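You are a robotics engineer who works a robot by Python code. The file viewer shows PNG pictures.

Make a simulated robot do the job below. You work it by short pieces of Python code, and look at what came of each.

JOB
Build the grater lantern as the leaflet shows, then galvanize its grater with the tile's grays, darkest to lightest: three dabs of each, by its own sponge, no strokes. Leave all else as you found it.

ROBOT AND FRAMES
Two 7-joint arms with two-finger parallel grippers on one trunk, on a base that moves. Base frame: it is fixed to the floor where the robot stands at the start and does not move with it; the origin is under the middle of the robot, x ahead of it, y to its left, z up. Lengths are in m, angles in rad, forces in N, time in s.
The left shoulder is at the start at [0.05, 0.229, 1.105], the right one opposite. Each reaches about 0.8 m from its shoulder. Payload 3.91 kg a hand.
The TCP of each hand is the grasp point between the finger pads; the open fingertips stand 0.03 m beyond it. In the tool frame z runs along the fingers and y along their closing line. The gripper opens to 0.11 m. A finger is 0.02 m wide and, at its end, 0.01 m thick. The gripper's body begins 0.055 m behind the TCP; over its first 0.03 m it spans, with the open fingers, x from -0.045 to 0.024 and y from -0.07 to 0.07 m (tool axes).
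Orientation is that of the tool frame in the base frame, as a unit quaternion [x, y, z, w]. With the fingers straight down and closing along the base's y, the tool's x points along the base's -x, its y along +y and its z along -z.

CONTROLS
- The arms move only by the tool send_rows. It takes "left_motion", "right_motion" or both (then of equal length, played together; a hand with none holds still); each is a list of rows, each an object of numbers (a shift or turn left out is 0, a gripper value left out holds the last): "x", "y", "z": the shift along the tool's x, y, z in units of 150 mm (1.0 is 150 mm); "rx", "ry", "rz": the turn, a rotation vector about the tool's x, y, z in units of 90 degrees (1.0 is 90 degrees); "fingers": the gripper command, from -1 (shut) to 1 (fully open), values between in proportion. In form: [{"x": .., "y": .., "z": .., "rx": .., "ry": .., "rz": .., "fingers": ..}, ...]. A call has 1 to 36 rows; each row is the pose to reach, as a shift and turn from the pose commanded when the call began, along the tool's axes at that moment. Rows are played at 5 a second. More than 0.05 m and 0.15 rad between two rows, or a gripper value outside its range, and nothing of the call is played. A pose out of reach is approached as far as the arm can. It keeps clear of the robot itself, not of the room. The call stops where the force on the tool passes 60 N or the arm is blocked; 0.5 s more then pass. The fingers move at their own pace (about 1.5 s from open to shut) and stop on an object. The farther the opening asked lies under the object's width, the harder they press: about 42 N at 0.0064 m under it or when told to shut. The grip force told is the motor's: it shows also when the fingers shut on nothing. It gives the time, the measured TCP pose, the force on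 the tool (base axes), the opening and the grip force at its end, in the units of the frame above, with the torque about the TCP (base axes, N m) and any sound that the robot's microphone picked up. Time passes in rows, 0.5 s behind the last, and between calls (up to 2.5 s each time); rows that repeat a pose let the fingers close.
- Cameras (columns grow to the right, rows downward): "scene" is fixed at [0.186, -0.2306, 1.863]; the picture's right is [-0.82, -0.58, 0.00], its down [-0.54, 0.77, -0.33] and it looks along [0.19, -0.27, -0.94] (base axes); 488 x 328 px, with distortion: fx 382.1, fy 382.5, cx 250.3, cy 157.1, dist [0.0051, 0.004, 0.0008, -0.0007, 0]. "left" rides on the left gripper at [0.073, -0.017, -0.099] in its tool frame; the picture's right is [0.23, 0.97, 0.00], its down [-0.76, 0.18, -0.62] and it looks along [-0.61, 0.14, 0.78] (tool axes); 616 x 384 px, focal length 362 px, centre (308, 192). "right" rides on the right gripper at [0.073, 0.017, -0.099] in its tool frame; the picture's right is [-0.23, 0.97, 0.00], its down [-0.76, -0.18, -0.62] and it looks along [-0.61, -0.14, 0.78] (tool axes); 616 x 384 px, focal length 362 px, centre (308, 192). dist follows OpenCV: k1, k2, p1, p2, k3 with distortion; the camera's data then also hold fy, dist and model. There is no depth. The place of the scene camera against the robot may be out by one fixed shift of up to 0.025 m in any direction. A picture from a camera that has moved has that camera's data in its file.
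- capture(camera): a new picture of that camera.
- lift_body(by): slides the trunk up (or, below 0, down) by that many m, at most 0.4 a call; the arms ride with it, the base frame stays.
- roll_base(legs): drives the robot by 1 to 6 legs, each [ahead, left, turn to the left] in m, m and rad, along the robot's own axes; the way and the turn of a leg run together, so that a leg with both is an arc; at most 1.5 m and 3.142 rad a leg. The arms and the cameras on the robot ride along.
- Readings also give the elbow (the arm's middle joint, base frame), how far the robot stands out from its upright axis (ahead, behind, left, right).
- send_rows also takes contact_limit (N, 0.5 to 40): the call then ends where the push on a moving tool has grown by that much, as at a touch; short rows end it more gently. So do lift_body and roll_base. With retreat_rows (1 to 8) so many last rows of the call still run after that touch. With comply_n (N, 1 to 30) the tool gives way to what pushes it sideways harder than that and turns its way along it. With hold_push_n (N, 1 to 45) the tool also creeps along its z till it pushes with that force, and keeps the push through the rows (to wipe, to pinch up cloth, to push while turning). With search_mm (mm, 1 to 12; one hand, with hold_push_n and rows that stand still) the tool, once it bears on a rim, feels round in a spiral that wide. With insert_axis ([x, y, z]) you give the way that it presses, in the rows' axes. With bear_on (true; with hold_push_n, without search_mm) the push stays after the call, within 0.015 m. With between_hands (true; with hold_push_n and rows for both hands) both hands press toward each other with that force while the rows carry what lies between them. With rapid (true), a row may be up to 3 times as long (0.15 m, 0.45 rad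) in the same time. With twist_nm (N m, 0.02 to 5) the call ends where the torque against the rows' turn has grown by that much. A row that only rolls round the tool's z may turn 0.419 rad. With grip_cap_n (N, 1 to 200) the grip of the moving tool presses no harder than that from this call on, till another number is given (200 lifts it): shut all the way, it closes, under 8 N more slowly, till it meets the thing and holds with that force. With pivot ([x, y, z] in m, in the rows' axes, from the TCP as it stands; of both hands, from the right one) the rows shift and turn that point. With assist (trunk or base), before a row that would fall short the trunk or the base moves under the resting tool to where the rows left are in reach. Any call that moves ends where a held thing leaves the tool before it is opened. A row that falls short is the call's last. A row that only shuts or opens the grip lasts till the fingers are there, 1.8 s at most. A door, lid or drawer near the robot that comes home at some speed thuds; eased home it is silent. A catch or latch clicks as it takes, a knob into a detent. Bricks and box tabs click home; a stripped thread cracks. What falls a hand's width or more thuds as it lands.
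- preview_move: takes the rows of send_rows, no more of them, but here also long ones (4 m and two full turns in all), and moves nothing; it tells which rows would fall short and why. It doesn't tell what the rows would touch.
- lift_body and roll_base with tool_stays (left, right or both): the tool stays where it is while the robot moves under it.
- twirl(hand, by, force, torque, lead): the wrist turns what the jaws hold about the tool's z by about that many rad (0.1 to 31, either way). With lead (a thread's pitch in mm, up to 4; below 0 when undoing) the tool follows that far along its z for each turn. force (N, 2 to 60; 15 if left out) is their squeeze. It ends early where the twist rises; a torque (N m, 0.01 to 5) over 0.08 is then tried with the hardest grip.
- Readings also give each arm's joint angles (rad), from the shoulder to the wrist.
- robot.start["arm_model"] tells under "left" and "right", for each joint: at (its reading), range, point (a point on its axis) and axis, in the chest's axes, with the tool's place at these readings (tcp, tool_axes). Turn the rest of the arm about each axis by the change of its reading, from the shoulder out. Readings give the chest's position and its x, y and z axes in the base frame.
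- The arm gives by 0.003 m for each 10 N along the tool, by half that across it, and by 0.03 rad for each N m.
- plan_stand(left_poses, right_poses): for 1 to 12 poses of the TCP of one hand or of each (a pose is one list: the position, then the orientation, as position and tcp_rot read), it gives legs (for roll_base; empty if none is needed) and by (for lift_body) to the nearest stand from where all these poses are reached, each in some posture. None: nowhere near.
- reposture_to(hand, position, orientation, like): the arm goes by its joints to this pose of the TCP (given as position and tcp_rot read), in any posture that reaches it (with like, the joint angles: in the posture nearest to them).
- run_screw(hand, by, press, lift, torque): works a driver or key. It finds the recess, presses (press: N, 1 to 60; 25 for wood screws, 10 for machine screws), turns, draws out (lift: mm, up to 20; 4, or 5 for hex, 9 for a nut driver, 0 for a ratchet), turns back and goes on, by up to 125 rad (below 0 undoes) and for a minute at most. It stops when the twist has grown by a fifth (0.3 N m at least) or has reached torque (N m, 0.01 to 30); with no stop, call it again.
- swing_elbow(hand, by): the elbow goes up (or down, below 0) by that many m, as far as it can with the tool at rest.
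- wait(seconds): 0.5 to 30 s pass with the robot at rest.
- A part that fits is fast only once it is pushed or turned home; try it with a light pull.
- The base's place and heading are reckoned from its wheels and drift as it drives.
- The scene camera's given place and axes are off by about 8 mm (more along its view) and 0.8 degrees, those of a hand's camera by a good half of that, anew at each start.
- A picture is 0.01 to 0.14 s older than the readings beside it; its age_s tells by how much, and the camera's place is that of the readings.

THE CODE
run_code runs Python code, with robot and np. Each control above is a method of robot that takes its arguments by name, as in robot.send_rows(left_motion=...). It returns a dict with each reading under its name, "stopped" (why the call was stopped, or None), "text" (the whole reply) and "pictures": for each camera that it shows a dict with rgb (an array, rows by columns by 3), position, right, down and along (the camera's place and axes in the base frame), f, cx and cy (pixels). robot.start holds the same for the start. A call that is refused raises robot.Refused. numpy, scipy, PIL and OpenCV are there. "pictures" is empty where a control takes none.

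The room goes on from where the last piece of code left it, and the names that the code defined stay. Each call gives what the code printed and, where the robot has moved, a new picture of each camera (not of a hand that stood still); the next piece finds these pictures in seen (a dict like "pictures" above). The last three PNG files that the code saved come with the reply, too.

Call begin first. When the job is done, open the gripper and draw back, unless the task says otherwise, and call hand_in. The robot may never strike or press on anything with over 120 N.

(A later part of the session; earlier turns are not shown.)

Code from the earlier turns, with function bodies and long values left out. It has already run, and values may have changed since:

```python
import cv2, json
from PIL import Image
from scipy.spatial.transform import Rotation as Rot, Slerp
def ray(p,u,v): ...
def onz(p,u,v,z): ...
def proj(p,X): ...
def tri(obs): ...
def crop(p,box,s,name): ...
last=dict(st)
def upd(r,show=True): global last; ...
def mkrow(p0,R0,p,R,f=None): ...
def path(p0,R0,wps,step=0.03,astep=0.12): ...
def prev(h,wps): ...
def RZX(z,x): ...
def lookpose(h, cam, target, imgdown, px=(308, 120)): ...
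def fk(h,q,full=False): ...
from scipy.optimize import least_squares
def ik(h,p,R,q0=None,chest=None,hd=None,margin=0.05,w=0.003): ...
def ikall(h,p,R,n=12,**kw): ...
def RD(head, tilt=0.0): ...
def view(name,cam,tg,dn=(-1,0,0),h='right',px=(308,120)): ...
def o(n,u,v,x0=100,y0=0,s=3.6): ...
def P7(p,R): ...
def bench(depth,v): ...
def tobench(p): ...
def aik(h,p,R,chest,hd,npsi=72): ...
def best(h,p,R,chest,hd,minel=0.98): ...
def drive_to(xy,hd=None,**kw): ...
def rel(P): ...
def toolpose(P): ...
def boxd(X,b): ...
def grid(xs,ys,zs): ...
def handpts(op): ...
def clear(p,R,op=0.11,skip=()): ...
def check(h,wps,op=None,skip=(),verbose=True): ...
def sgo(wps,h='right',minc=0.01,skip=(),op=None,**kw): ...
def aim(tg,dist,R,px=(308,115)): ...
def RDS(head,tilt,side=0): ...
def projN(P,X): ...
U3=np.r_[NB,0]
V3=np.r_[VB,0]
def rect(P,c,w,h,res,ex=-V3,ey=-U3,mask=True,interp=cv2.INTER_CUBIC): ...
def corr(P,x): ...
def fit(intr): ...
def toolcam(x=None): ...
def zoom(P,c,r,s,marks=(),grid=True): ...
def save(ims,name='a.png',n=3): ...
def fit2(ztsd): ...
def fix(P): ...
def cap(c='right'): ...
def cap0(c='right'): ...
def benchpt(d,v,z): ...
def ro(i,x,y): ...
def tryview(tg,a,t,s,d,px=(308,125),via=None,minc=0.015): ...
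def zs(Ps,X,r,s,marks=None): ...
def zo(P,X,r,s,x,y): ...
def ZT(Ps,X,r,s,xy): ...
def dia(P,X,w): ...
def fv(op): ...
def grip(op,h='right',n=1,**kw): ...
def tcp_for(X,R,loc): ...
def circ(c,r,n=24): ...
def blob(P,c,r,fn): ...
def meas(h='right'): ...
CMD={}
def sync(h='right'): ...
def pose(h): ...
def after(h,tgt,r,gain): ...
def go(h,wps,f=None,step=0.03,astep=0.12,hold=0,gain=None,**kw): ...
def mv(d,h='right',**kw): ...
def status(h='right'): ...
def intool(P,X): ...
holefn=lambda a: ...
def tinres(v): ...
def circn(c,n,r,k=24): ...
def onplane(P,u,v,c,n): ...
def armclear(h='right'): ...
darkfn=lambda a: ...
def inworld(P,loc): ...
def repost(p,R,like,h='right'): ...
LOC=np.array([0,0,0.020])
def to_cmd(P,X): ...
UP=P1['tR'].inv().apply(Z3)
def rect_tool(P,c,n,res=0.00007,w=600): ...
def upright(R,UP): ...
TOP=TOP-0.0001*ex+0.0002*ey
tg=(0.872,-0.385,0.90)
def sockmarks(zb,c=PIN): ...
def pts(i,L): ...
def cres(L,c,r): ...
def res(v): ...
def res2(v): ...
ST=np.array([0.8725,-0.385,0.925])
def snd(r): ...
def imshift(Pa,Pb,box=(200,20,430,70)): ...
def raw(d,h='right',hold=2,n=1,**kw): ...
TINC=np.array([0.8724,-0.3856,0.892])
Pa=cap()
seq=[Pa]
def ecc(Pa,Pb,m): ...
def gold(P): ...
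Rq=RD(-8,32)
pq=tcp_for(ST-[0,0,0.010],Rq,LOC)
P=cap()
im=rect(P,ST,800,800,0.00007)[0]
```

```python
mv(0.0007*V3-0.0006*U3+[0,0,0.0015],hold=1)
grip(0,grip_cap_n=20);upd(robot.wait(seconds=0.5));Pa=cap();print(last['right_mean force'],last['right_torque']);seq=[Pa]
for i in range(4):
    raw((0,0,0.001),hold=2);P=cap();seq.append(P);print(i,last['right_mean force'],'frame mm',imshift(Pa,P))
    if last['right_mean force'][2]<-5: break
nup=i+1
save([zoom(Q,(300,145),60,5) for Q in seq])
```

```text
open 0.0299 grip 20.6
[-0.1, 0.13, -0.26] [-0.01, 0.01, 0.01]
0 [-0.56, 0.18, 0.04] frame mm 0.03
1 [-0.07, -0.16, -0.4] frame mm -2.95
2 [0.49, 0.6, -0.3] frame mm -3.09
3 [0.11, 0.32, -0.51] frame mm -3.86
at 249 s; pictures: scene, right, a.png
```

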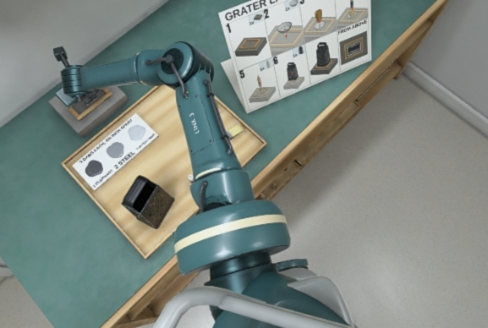

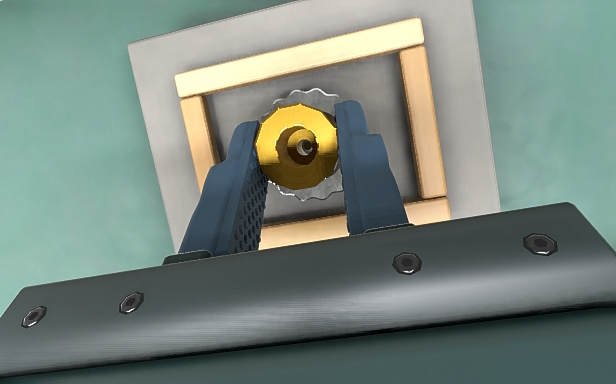

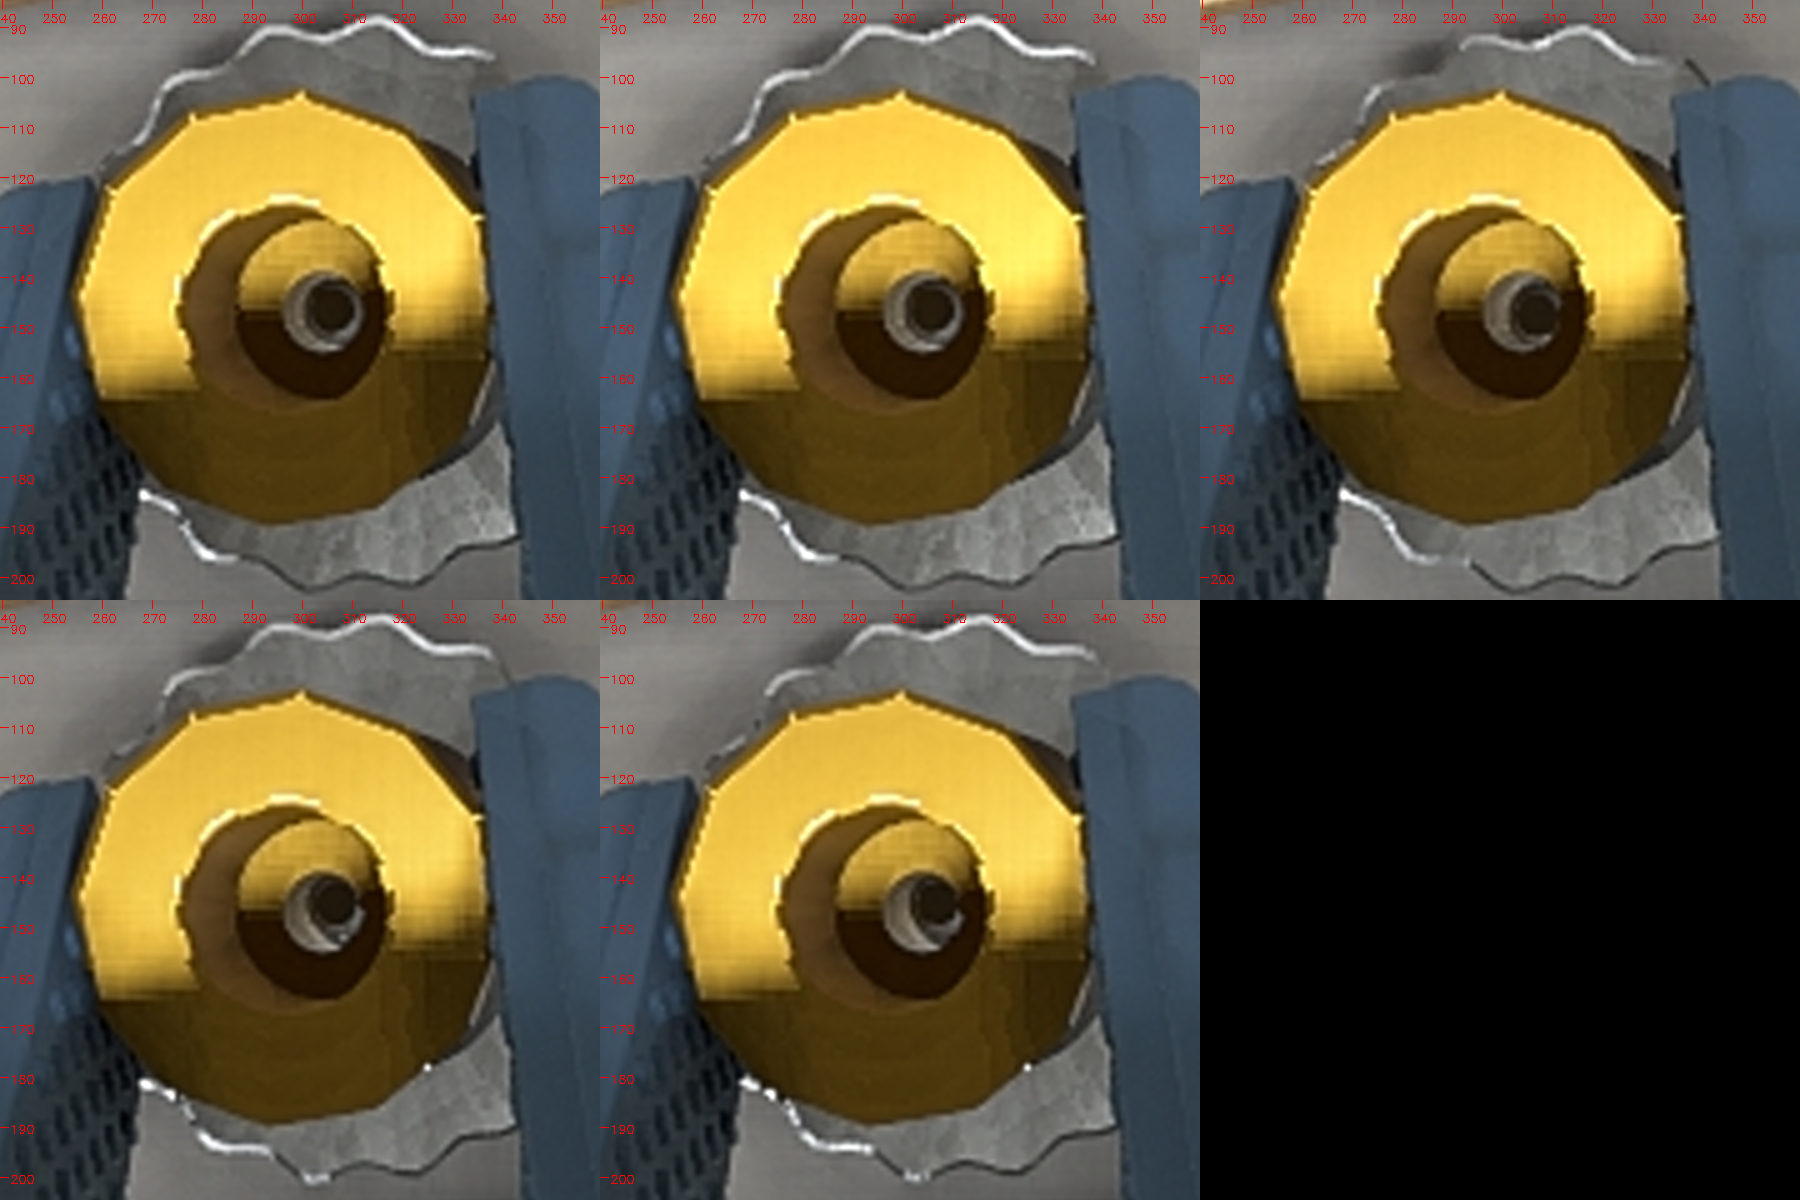

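```python
sync()
P=cap();_,ex,ey=rect_tool(P,TOP,UP)
def top_in_tool(P,u,v,z=0.925): return intool(P,onz(P,u,v,z))
AX=intool(Pa,onz(Pa,296.2,145.3,0.925));print(AX)
def turn(deg,AX,dz=0,step=5,**kw):
    p0,R0=pose('right');a=p0+R0.apply(AX);n=int(np.ceil(abs(deg)/step))
    W=[]
    for i in range(1,n+1):
        R=Rot.from_euler('z',deg*i/n,degrees=True)*R0;W.append((tcp_for(a+[0,0,dz*i/n],R,AX),R))
    r=upd(robot.send_rows(right_motion=[mkrow(p0,R0,p,R) for p,R in W+[W[-1]]*2],**kw));snd(r)
    if r['stopped']: sync()
    else: CMD['right']=W[-1]
    return r
def FT(): 
    print('F',last['right_mean force'],'T',last['right_torque'],'z',round(meas()[0][2],4))
mv((0,0,-0.008),step=0.001,contact_limit=3);status()
mv((0,0,-0.0025),hold=2);FT()
for k in range(3):
    turn(-10,AX);FT()
for i in range(5):
    mv((0,0,0.001),hold=2);FT()
    if last['right_mean force'][2]<-4: break
```

```text
[ 0.0047 -0.0002  0.0112]
STOPPED: stopped in row 8 (right hand): the force on the tool changed by as much as was asked; the commanded pose now lies on the row's line, as far along as the tool got
right p [ 0.861  -0.3823  0.9321] cmd [ 0.861  -0.3823  0.9321] z [ 0.5239 -0.0741 -0.8485] F [0.5, 0.1, 0.5] T [0.03, -0.04, -0.01] open 0.0298 grip 20.6 t 250.8 el [0.5156, -0.4871, 1.2223]
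F [-0.95, 0.31, 5.63] T [-0.02, 0.04, 0.01] z 0.9321
F [0.01, -0.86, 6.31] T [-0.04, 0.02, -0.01] z 0.9318
F [1.33, -1.66, 6.29] T [-0.07, 0.05, 0.0] z 0.9325
F [-0.41, -0.91, 5.95] T [-0.16, -0.06, 0.04] z 0.933
F [1.28, -1.35, 3.8] T [-0.13, -0.06, 0.04] z 0.933
F [1.5, -1.48, 2.61] T [-0.15, -0.07, -0.01] z 0.933
F [0.15, -1.03, 0.19] T [-0.12, -0.12, 0.02] z 0.933
F [0.0, -0.18, -0.66] T [-0.08, -0.1, 0.0] z 0.9325
F [-0.8, 0.2, -2.62] T [-0.09, -0.04, 0.02] z 0.9325
at 258 s; pictures: scene, right
```

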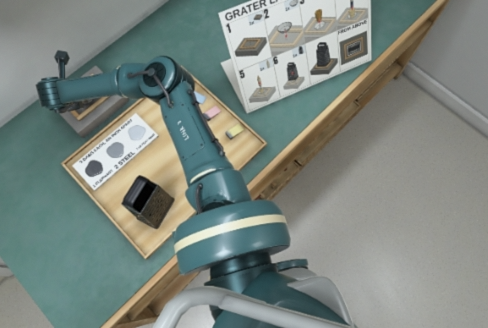

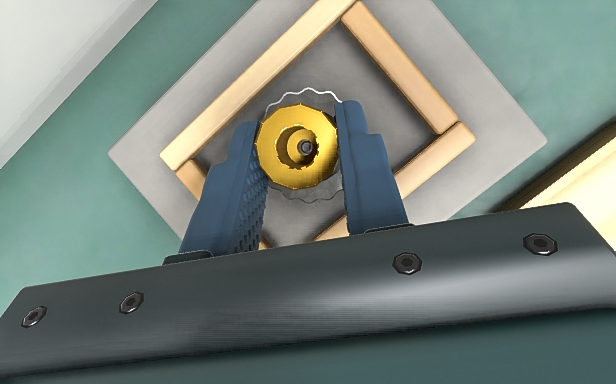

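```python
Pa=cap()
for i in range(2):
    raw((0,0,0.001));FT();print(imshift(Pa,cap()))
raw((0,0,-0.0035),n=2);FT()
sync();P=cap();save([zoom(Q,(300,145),60,6) for Q in (Pa,P)]);print(last['right_joint angles'],armclear())
```

```text
F [-2.57, 0.03, -6.72] T [-0.02, -0.05, 0.01] z 0.9322
0.06
F [-2.62, 0.51, -9.15] T [0.03, 0.0, -0.01] z 0.9323
0.15
F [-0.98, -0.32, -2.9] T [0.04, 0.06, 0.0] z 0.9322
[1.038, 1.454, -1.417, 1.145, -2.063, 1.086, 1.489] (0.116, 'grater')
at 260 s; pictures: scene, a.png
```

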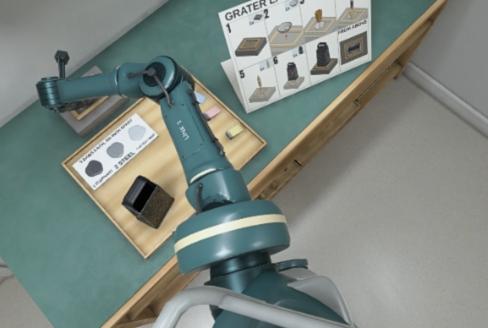

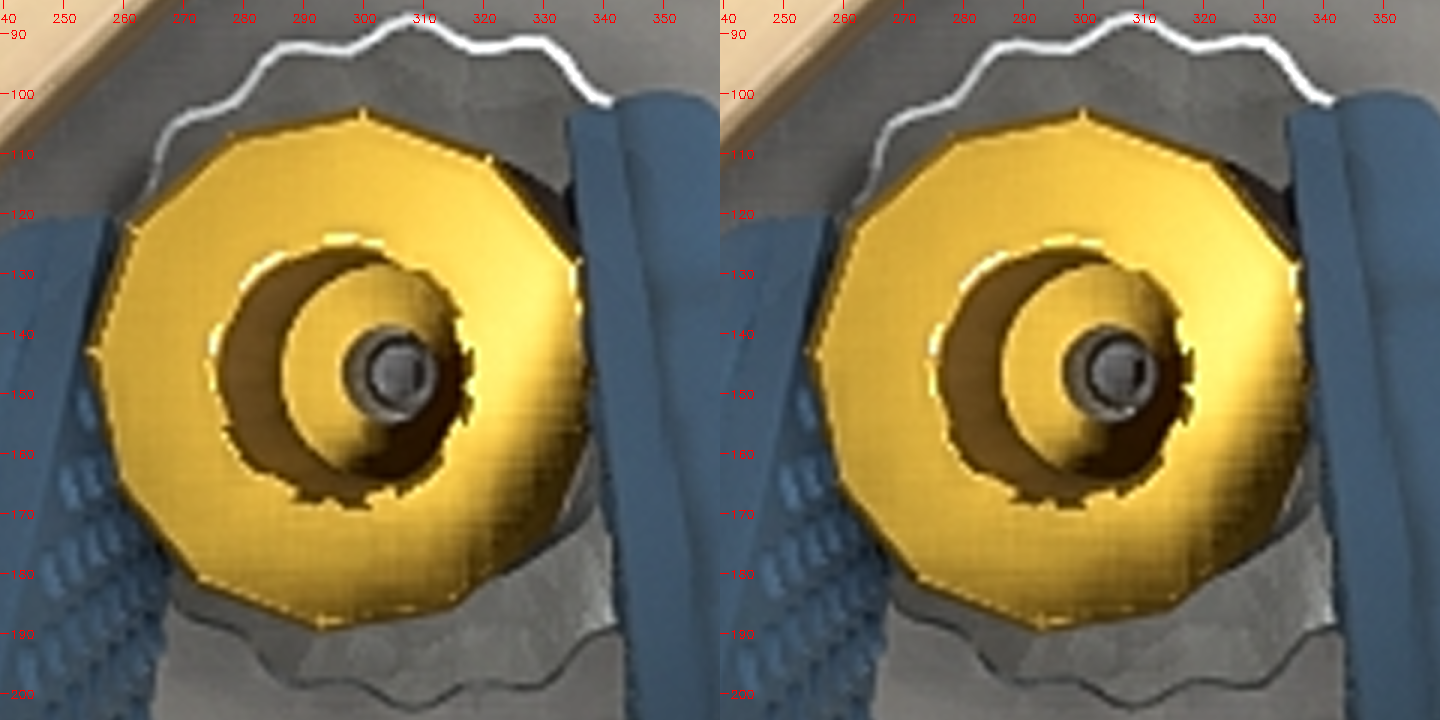

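```python
grip(0.046);sync()
P=cap();c=onz(P,296.2,145.3,0.925);print(c)
AX=np.array([0.0042,0,0.0112])
SC=np.array([0.8722,-0.3850,0.925])
def at_head(hh,t=25,dz=0): 
    R=RD(hh,t);return tcp_for(SC+[0,0,dz]-[0,0,0.009],R,LOC),R
check('right',[at_head(-38)]+[at_head(a) for a in range(-23,53,15)],skip=('socket',))
check('right',[at_head(-38)]+[at_head(a) for a in range(-53,-69,-15)],skip=('socket',))
go('right',[at_head(-38)]+[at_head(a) for a in range(-23,53,15)],astep=0.14);status();print(last['right_joint angles'],armclear())
P=cap();im=rect(P,SC,800,800,0.00007)[0];cv2.drawMarker(im,(400,400),(255,0,255));Image.fromarray(im).save('a.png');print(intool(P,SC))
```

```text
open 0.0457 grip 0.0
[ 0.8715 -0.3855  0.925 ]
clear 0.011 block | every row is in reach 
clear 0.011 block | every row is in reach 
right p [ 0.8668 -0.393   0.9333] cmd [ 0.867  -0.3917  0.9341] z [ 0.2618  0.3324 -0.9061] F [-0.8, -0.4, 0.8] T [0.04, 0.02, -0.01] open 0.0457 grip 0.1 t 264.4 el [0.5323, -0.463, 1.2016]
[0.915, 1.491, -1.382, 0.74, -0.86, 0.949, -1.0] (0.136, 'socket')
[ 0.0056 -0.0008  0.0115]
at 264 s; pictures: scene, right, a.png
```

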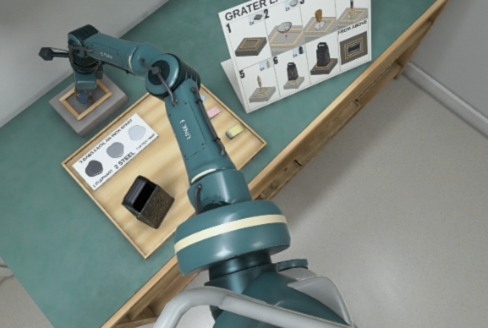

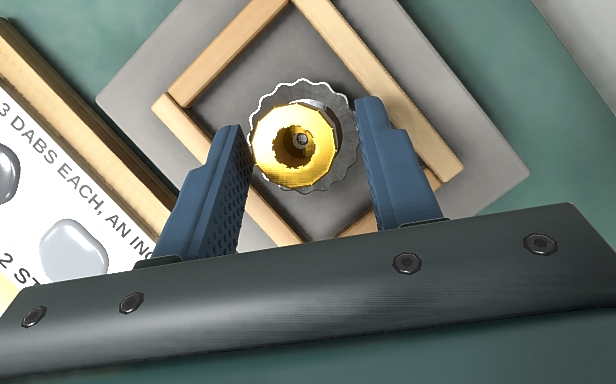

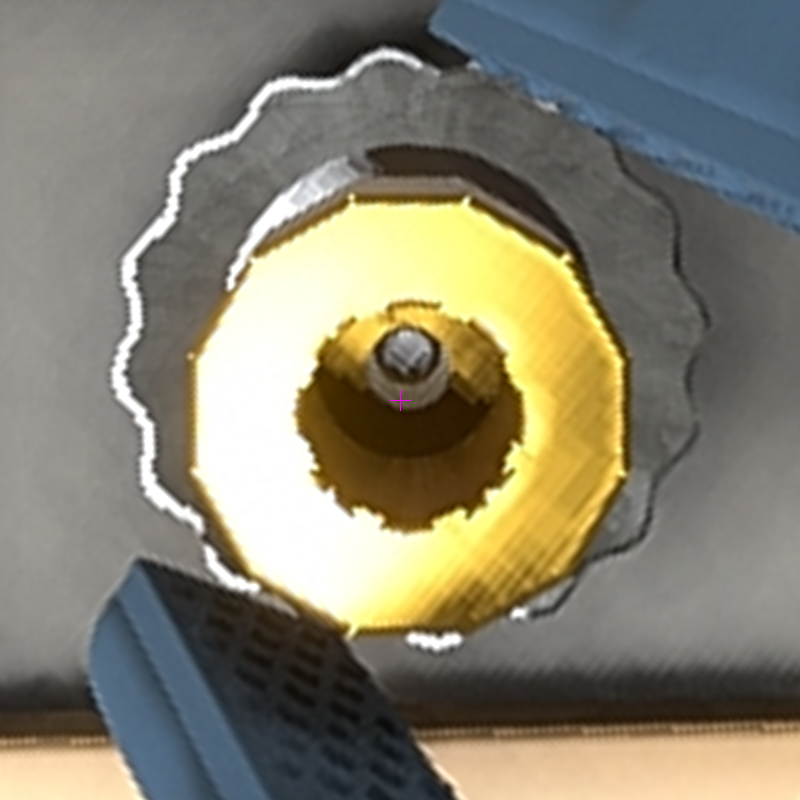

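```python
def ease(fz=1.0,thr=1.5):
    F=np.array(last['right_mean force'])-[0,0,fz]
    if np.linalg.norm(F)>thr:
        d=np.clip(F*0.00035,-0.0025,0.0025);mv(d,hold=2);return d
    return np.zeros(3)
def stroke(total=120,seg=30,tw=0.25,cap_=12):
    grip(0,grip_cap_n=cap_);upd(robot.wait(seconds=0.5));FT();ease()
    AXl=LOC.copy();done=0
    while done<total:
        r=turn(-seg,AXl,step=7.5,twist_nm=tw);FT()
        if r['stopped']: return done,True
        done+=seg;ease()
    return done,False
mv(pose('right')[1].apply([0,-0.0012,0]))
print(stroke());status();print(last['right_joint angles'],armclear())
P=cap();im=rect(P,SC,800,800,0.00007)[0];cv2.drawMarker(im,(400,400),(255,0,255));Image.fromarray(im).save('a.png')
```

```text
open 0.0301 grip 9.1
F [-0.27, 0.34, -0.08] T [0.01, 0.0, 0.0] z 0.9334
F [-0.86, -0.08, -0.1] T [-0.04, -0.02, -0.05] z 0.9327
F [-1.06, -0.52, 0.19] T [0.1, -0.1, 0.02] z 0.9328
F [1.09, 0.69, -0.26] T [0.04, 0.0, 0.04] z 0.9329
F [2.27, 1.25, 1.1] T [-0.01, -0.04, 0.04] z 0.9322
(120, False)
right p [ 0.8688 -0.3755  0.9326] cmd [ 0.8693 -0.3757  0.9337] z [ 0.1538 -0.3989 -0.904 ] F [-3.7, 0.9, -0.1] T [0.03, -0.06, 0.0] open 0.0302 grip 8.6 t 274.2 el [0.5626, -0.3916, 1.1725]
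[1.059, 1.216, -1.225, 0.719, -2.032, 1.377, 1.66] (0.091, 'grater')
at 274 s; pictures: scene, right, a.png
```

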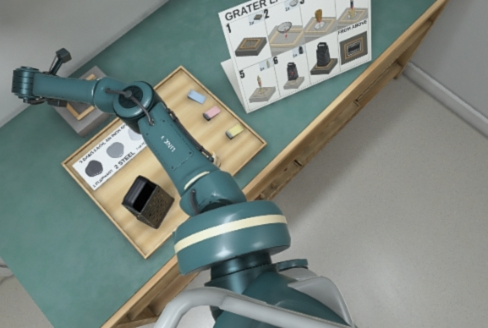

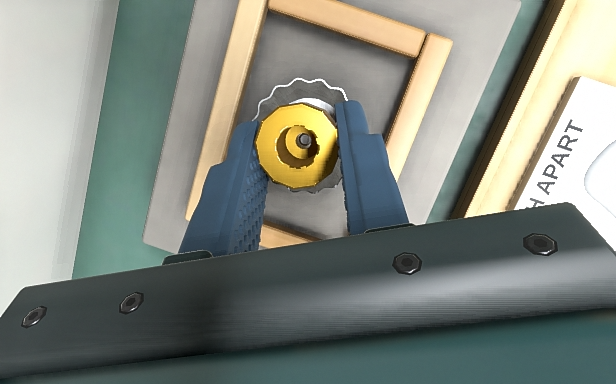

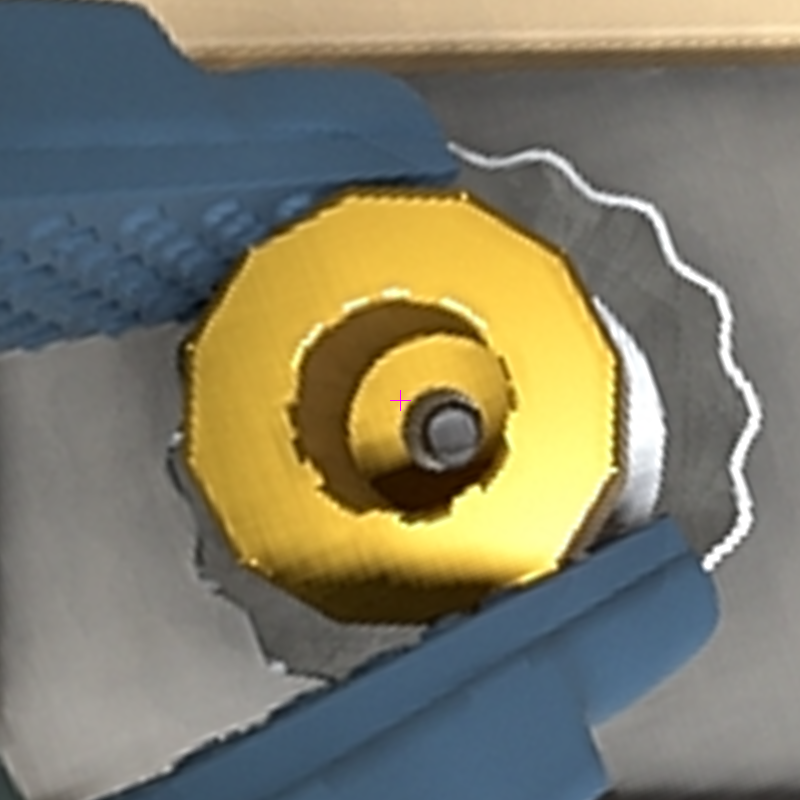

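```python
def back(dz=0):
    grip(0.046)
    p,R=at_head(52,dz=dz);p=p+R.apply([0,-0.0012,0])
    h0=np.degrees(np.arctan2(*pose('right')[1].apply([1,0,0])[[1,0]]))
    W=[at_head(a,dz=dz) for a in np.linspace(h0,52,9)[1:-1]]+[(p,R)]
    go('right',W,astep=0.14,gain=0)
    P=cap();return P
Ps=[]
for k in range(3):
    Ps.append(back(dz=-0.0005*(k+1)));print('stroke',k,'tool pos of axis',intool(Ps[-1],SC))
    d,stp=stroke();print(d,stp)
    if stp: break
status();Ps.append(cap())
save([rect(P,SC,450,450,0.00014)[0] for P in Ps],n=4)
```

```text
open 0.0458 grip 0.0
stroke 0 tool pos of axis [0.0049 0.0003 0.011 ]
open 0.0315 grip 11.0
F [2.12, -1.34, 0.46] T [0.0, -0.01, -0.01] z 0.9331
F [-4.22, -0.13, 0.03] T [-0.04, 0.05, 0.06] z 0.9334
F [2.33, 2.08, 0.98] T [0.02, 0.03, 0.02] z 0.9331
F [-0.29, -0.29, 0.56] T [0.02, -0.02, 0.03] z 0.933
F [2.23, 0.92, -0.33] T [-0.04, -0.02, 0.06] z 0.9326
120 False
open 0.0462 grip 0.0
stroke 1 tool pos of axis [0.0039 0.0004 0.0107]
open 0.0308 grip 11.0
F [3.21, 0.4, 0.22] T [-0.01, 0.01, -0.04] z 0.9328
F [-3.45, -0.5, 0.54] T [-0.02, -0.03, 0.0] z 0.9329
F [1.03, -0.08, 2.66] T [-0.02, 0.01, -0.03] z 0.9328
F [-0.75, 0.55, 1.79] T [0.02, 0.02, 0.0] z 0.9323
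F [2.18, 1.24, -0.03] T [0.01, -0.04, 0.08] z 0.933
120 False
open 0.0464 grip 0.0
stroke 2 tool pos of axis [0.0046 0.0008 0.0088]
open 0.0306 grip 8.9
F [2.29, -1.8, -0.21] T [0.06, 0.0, 0.01] z 0.9315
F [-0.9, 0.86, -0.49] T [0.04, -0.01, 0.01] z 0.931
F [0.67, 1.84, 2.3] T [0.08, -0.01, 0.02] z 0.9317
F [-0.12, -0.34, -0.01] T [0.01, 0.02, 0.06] z 0.9311
F [1.55, 0.78, -0.08] T [0.07, -0.02, 0.03] z 0.9305
120 False
right p [ 0.8684 -0.3764  0.9305] cmd [ 0.8694 -0.3758  0.9318] z [ 0.1542 -0.3965 -0.905 ] F [0.6, 0.4, -0.1] T [0.02, 0.02, 0.0] open 0.0307 grip 8.3 t 317.8 el [0.5611, -0.3907, 1.163]
at 318 s; pictures: scene, a.png
```

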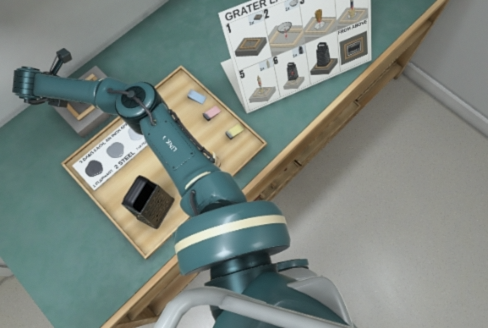

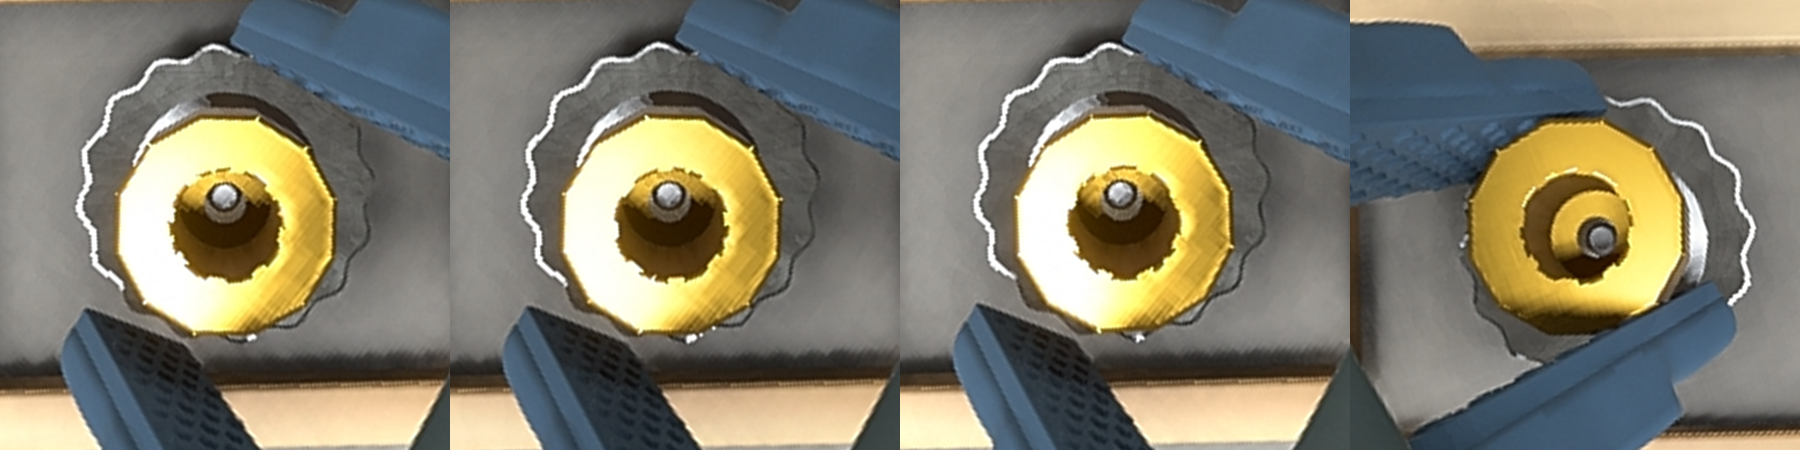

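```python
def back(dz=0,h1=52):
    grip(0.046)
    p,R=at_head(h1,dz=dz);p=p+R.apply([0,-0.0005,0])
    h0=np.degrees(np.arctan2(*pose('right')[1].apply([1,0,0])[[1,0]]))
    W=[at_head(a,dz=dz) for a in np.linspace(h0,h1,9)[1:-1]]+[(p,R)]
    go('right',W,astep=0.14,gain=0)
    P=cap();return P
Ps=[]
for k in range(4):
    Ps.append(back(dz=-0.002,h1=54));print('stroke',k)
    d,stp=stroke();print(d,stp)
    if stp: break
status();Ps.append(cap())
save([rect(P,SC,450,450,0.00014)[0] for P in Ps],n=4)
```

```text
open 0.0461 grip 0.0
stroke 0
open 0.0314 grip 10.1
F [0.48, -0.19, 0.27] T [-0.03, 0.0, 0.0] z 0.9311
F [1.6, 1.2, 0.61] T [-0.01, 0.06, 0.02] z 0.9317
F [-2.27, 1.56, -0.11] T [0.0, 0.01, 0.03] z 0.9313
F [3.48, 0.03, 0.78] T [0.06, -0.01, 0.05] z 0.9315
F [-4.13, -1.29, 0.67] T [0.02, 0.02, -0.07] z 0.9313
120 False
open 0.0466 grip 0.1
stroke 1
open 0.0303 grip 9.6
F [0.5, -0.1, 0.28] T [-0.03, 0.0, -0.03] z 0.9314
F [-0.98, 0.69, 0.61] T [0.03, -0.02, 0.01] z 0.9313
F [-3.03, 1.43, -0.04] T [0.02, 0.07, 0.0] z 0.9314
F [0.88, 1.66, 2.04] T [0.0, 0.0, -0.01] z 0.9306
F [2.71, 1.92, -0.46] T [-0.01, 0.03, 0.04] z 0.9306
120 False
open 0.0461 grip 0.1
stroke 2
open 0.0312 grip 10.5
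F [-1.92, 1.54, -0.21] T [0.11, 0.09, 0.03] z 0.9309
F [-0.79, 2.1, 0.14] T [-0.03, -0.02, -0.01] z 0.9302
F [-0.47, 0.42, -0.02] T [-0.01, 0.07, -0.07] z 0.9302
F [4.7, -2.01, 0.02] T [-0.04, 0.06, 0.04] z 0.931
F [-0.57, -0.17, 2.89] T [0.04, 0.04, -0.04] z 0.9308
120 False
open 0.046 grip 0.1
stroke 3
open 0.0312 grip 8.3
F [-0.85, 0.62, 0.04] T [0.01, -0.01, 0.01] z 0.9315
F [-1.4, 1.15, 0.11] T [-0.01, 0.01, 0.0] z 0.9303
F [-1.92, 1.93, -0.13] T [0.02, 0.02, 0.0] z 0.9305
F [-0.1, -0.37, 0.35] T [-0.03, 0.05, 0.04] z 0.9311
F [4.32, 1.21, -0.17] T [0.04, 0.01, 0.03] z 0.9304
120 False
right p [ 0.8679 -0.376   0.9304] cmd [ 0.8687 -0.3755  0.931 ] z [ 0.1681 -0.3871 -0.9066] F [-1.7, 1.1, 2.2] T [0.0, -0.02, -0.03] open 0.0311 grip 7.6 t 376.1 el [0.5554, -0.3949, 1.1583]
at 376 s; pictures: scene, a.png
```

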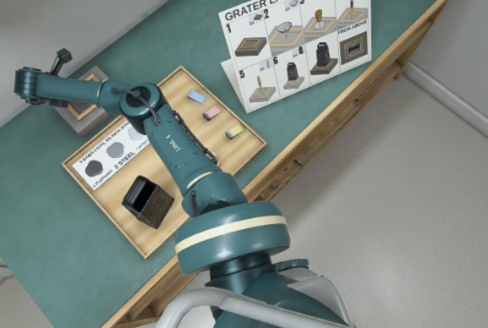

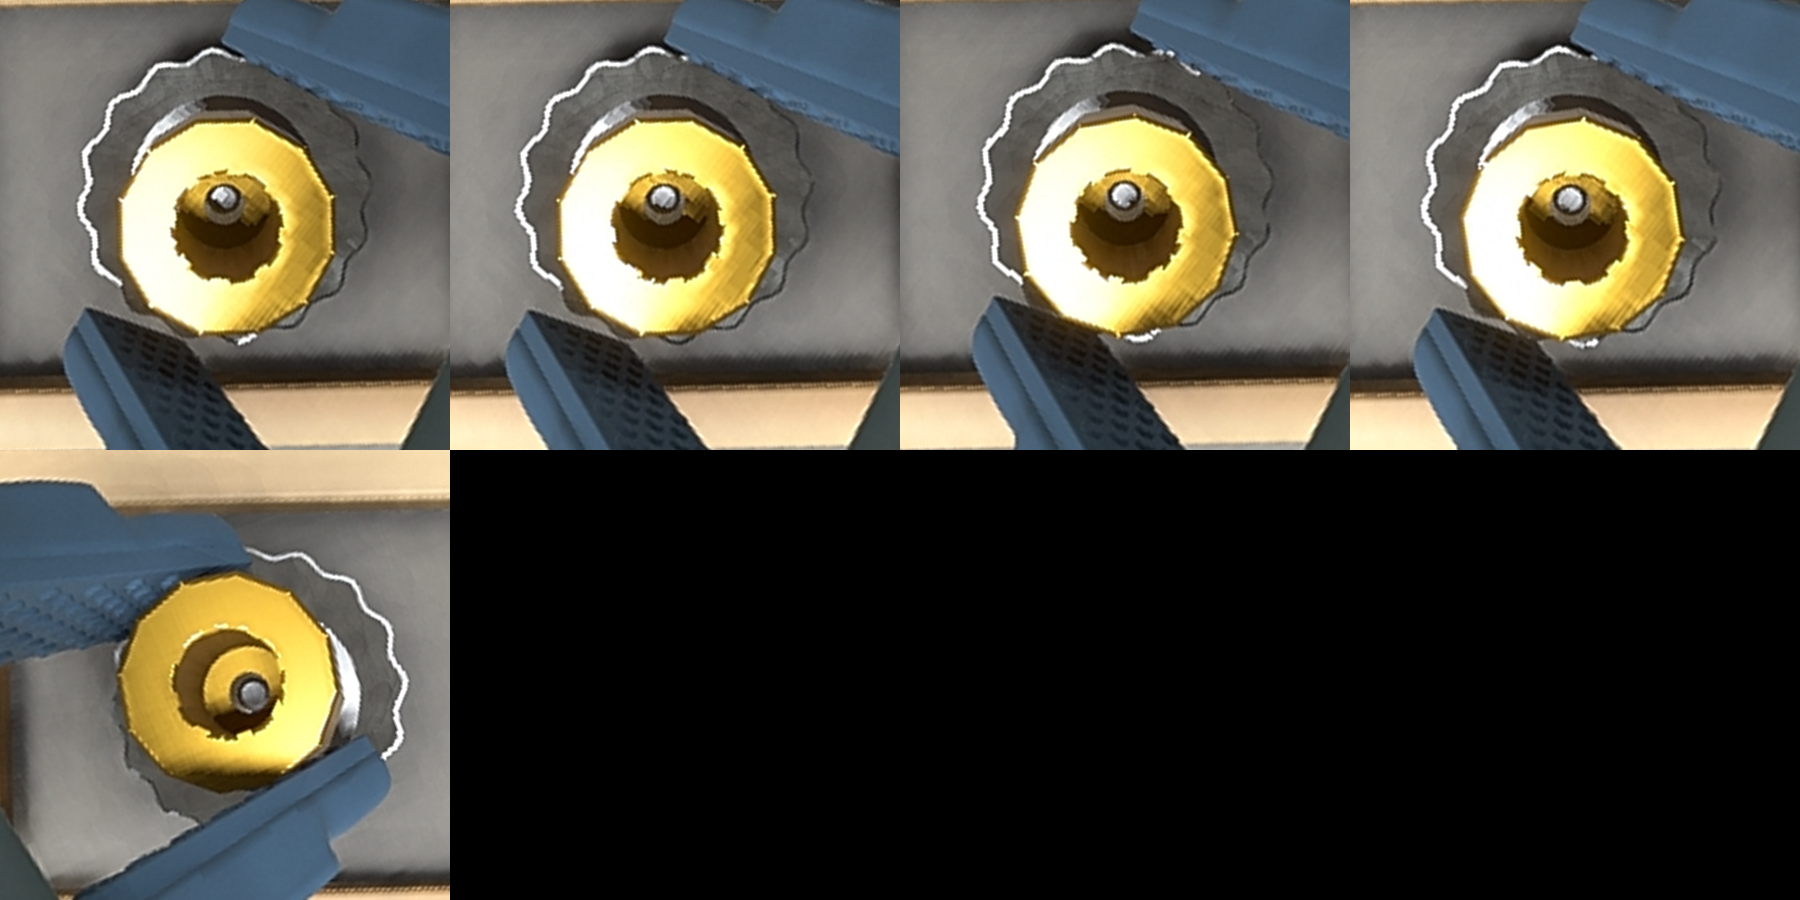

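```python
def flat_head(P):
    im=rect(P,SC,600,600,0.0001,ex=np.array([1.,0,0]),ey=np.array([0,-1.,0]))[0].astype(float)
    return im
Ps=[]
for k in range(4):
    Ps.append(back(dz=-0.0025,h1=56));print('stroke',k)
    d,stp=stroke();print(d,stp)
    if stp: break
status();Ps.append(cap())
save([rect(P,SC,450,450,0.00014)[0] for P in Ps],n=4)
```

```text
open 0.0463 grip 0.1
stroke 0
open 0.0296 grip 11.4
F [-2.09, 1.5, 0.02] T [-0.02, 0.0, -0.01] z 0.931
F [-1.1, 0.67, 0.12] T [0.0, -0.03, 0.0] z 0.9309
F [1.2, 1.89, 2.26] T [0.0, 0.01, 0.02] z 0.9304
F [0.82, 0.12, 0.44] T [0.06, -0.05, 0.02] z 0.9309
F [2.37, 0.48, 0.62] T [0.01, 0.05, 0.04] z 0.9309
120 False
open 0.0463 grip 0.1
stroke 1
open 0.0312 grip 7.7
F [-0.1, -0.37, -0.38] T [0.02, 0.01, 0.0] z 0.9315
F [-2.79, 0.75, 0.42] T [-0.02, -0.08, 0.0] z 0.931
F [1.1, 3.02, 0.34] T [0.03, 0.0, 0.04] z 0.9306
F [0.3, 1.31, 0.75] T [-0.02, 0.0, 0.03] z 0.9303
F [1.42, 0.82, 2.08] T [0.01, 0.02, -0.04] z 0.9306
120 False
open 0.0459 grip 0.1
stroke 2
open 0.0314 grip 10.7
F [-0.08, -0.04, 0.04] T [-0.04, 0.0, -0.02] z 0.9307
F [-0.46, 1.07, 0.54] T [-0.01, 0.01, -0.03] z 0.931
F [-2.19, 2.83, 0.1] T [0.0, 0.03, 0.03] z 0.9306
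F [2.2, 1.1, 0.22] T [-0.01, 0.0, 0.06] z 0.9308
F [0.16, -0.85, 2.75] T [0.03, 0.04, -0.06] z 0.9301
120 False
open 0.0462 grip 0.1
stroke 3
open 0.0293 grip 11.7
F [-1.53, 1.74, 0.29] T [-0.07, 0.04, 0.02] z 0.9295
F [0.64, -0.64, 0.17] T [-0.02, -0.02, -0.06] z 0.9293
F [-1.36, 2.16, -0.42] T [-0.08, 0.07, 0.07] z 0.9297
F [1.67, 1.23, 0.31] T [-0.01, 0.01, 0.04] z 0.9291
F [2.88, 0.77, 0.22] T [0.05, 0.04, 0.13] z 0.9291
120 False
right p [ 0.8676 -0.3756  0.9291] cmd [ 0.8687 -0.3751  0.9304] z [ 0.187  -0.3841 -0.9042] F [-1.5, 2.0, -0.8] T [0.04, -0.01, 0.02] open 0.0293 grip 11.4 t 432.9 el [0.5554, -0.4051, 1.1564]
at 433 s; pictures: scene, a.png
```

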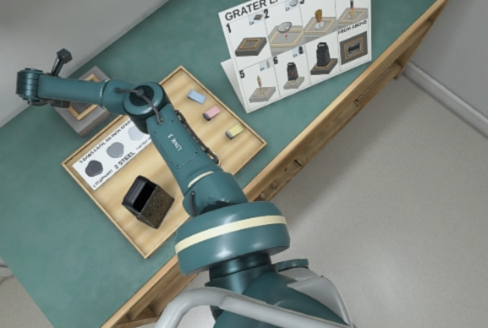

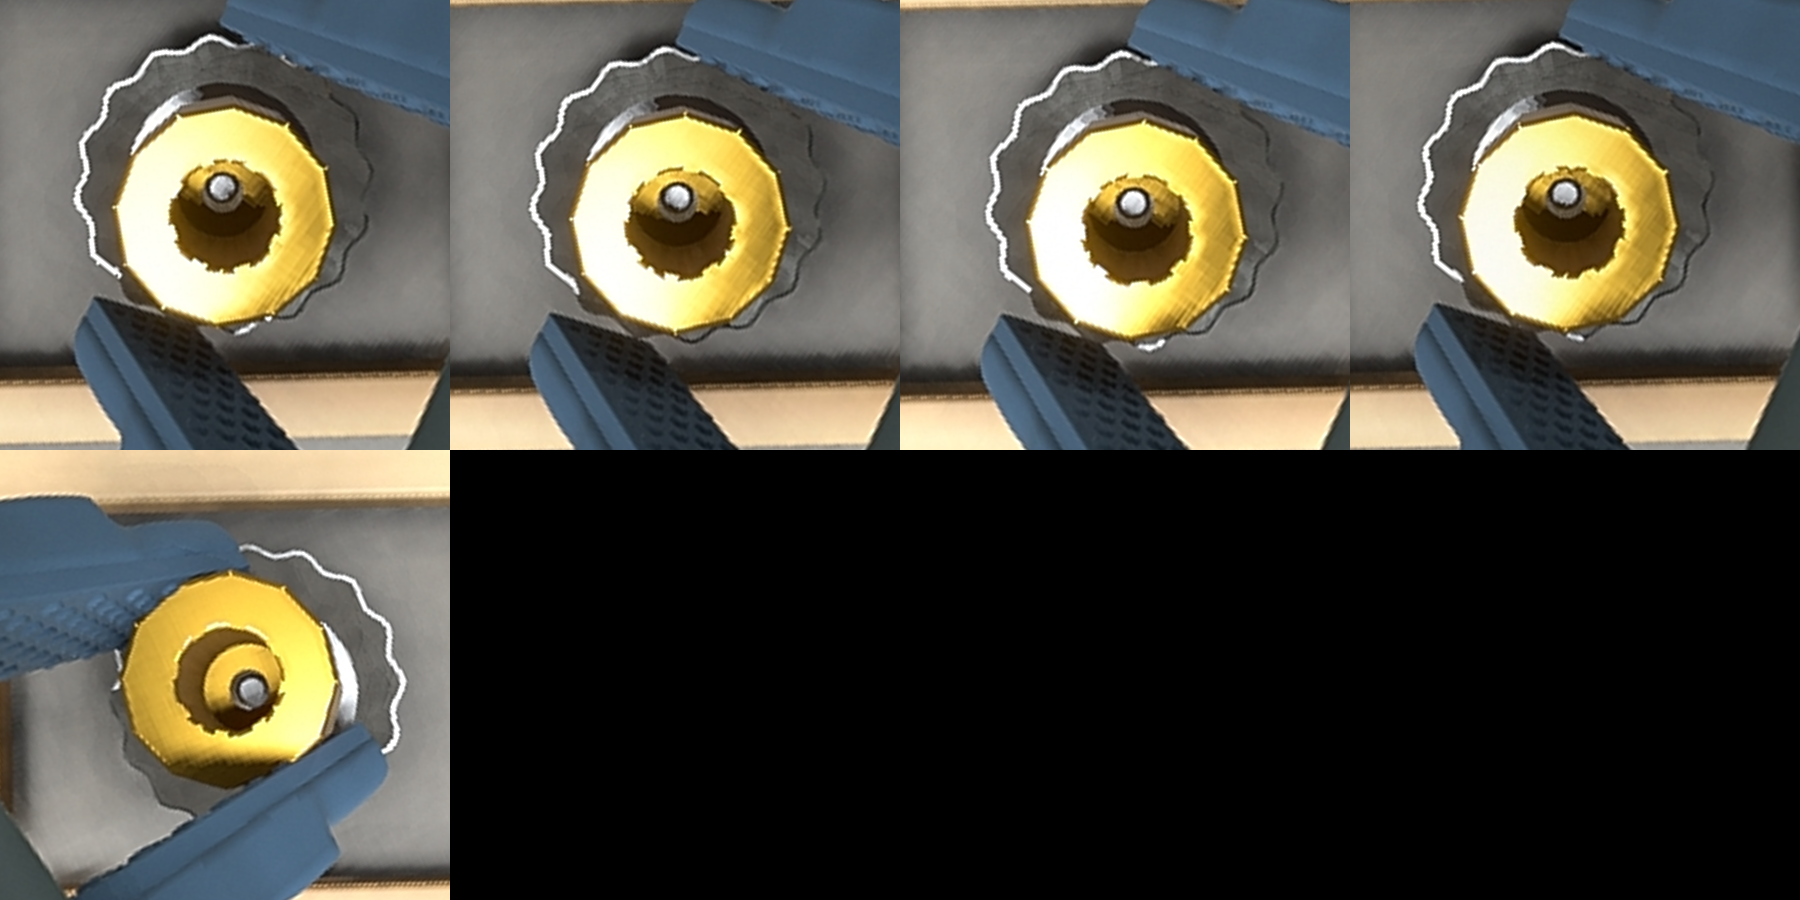

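```python
grip(0.046);mv((0,0,0.045),step=0.01);grip(0.11)
sgo([((0.85,-0.39,0.99),RD(-10,25)),((0.84,-0.40,1.0),RD(20,25))],minc=0.015)
SV3=[]
for a,t,s,d in [(40,55,0,0.22),(35,70,0,0.22)]:
    SV3.append(tryview((0.872,-0.385,0.895),a,t,s,d,minc=0.012));print(armclear())
sgo([((0.83,-0.43,0.985),RD(40,55)),((0.84,-0.40,1.0),RD(20,25))],minc=0.012)
save(zs(SV3,tg,65,7),n=2)
```

```text
open 0.0462 grip 0.0
open 0.1095 grip 0.0
[ 0.8288 -0.4297  0.9724] [0.4352, -0.5615, 1.2028] [1.658, 1.963, -2.079, 1.264, -0.438, 0.478, -1.286]
(0.046, 'leaflet')
[ 0.8104 -0.4361  0.9538] [0.3825, -0.5715, 1.1186] [2.105, 2.208, -2.295, 1.335, -0.36, 0.396, -1.602]
(0.023, 'leaflet')
at 445 s; pictures: scene, right, a.png
```

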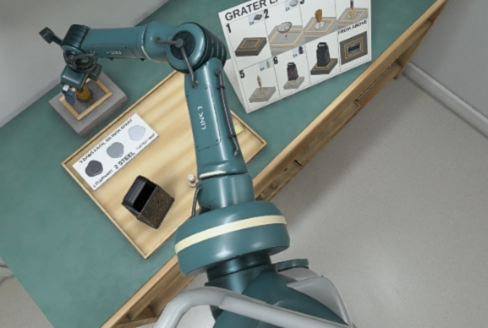

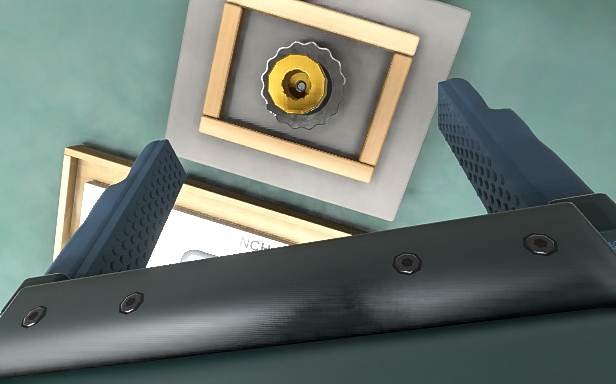

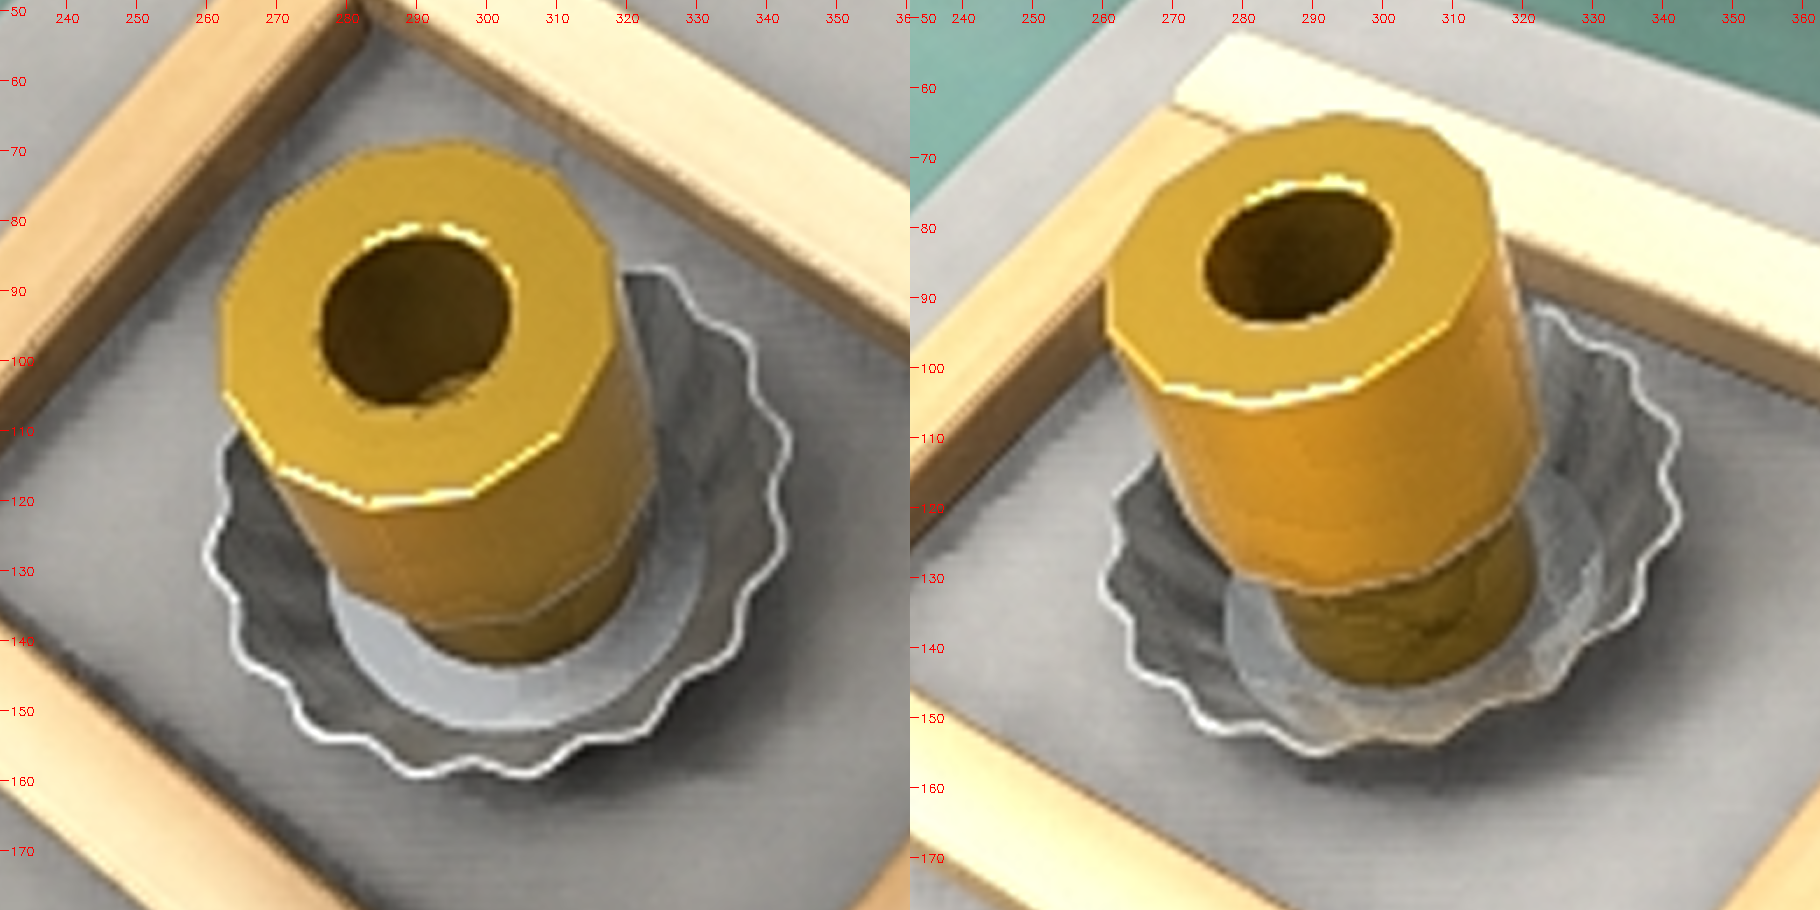

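```python
def pts(i,L): return [zo(SV3[i],tg,65,7,*q) for q in L]
D={'bot':pts(0,[(408,625),(445,652),(505,666),(560,655),(610,620),(636,570)])+pts(1,[(1278,612),(1298,657),(1340,682),(1390,688),(1460,673),(1515,630),(1536,575)]),
'floor':pts(0,[(328,590),(342,650),(400,708),(495,731),(580,715),(650,668),(695,605),(706,550)])+pts(1,[(1224,625),(1232,585),(1238,675),(1602,560),(1585,505)]),
'bore':pts(0,[(316,330),(345,262),(425,227),(490,248),(516,300),(490,365),(400,410),(337,388)])+pts(1,[(1201,272),(1245,208),(1330,183),(1396,230),(1355,298),(1270,325)]),
'rim':pts(0,[(203,555),(232,665),(312,737),(420,779),(532,777),(645,733),(740,650),(788,542),(792,437),(748,342),(665,268)])+pts(1,[(1098,583),(1125,665),(1205,728),(1312,757),(1440,742),(1555,690),(1645,610),(1683,518),(1680,425),(1635,348),(1112,495)])}
s=least_squares(res,[872,-385,925,7.5,885,12,872,-385,884,893]);print(s.x,res(s.x).std())
grip(0.046)
sgo([at_head(52,dz=0.04)],minc=0.002,skip=('socket',));go('right',[at_head(52,dz=-0.0025)],step=0.008)
P=cap();im=rect(P,SC-[0,0,0.003],800,800,0.00007)[0];cv2.drawMarker(im,(400,400),(255,0,255));Image.fromarray(im).save('a.png');print(intool(P,SC-[0,0,0.003]))
```

```text
[ 871.8255 -385.5088  923.5542    7.6833  884.9721   12.2807  871.0779
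 -386.2748  884.3484  895.2286] 0.5292336154204541
open 0.047 grip 0.0
[ 0.0061 -0.0011  0.0123]
at 452 s; pictures: scene, right, a.png
```

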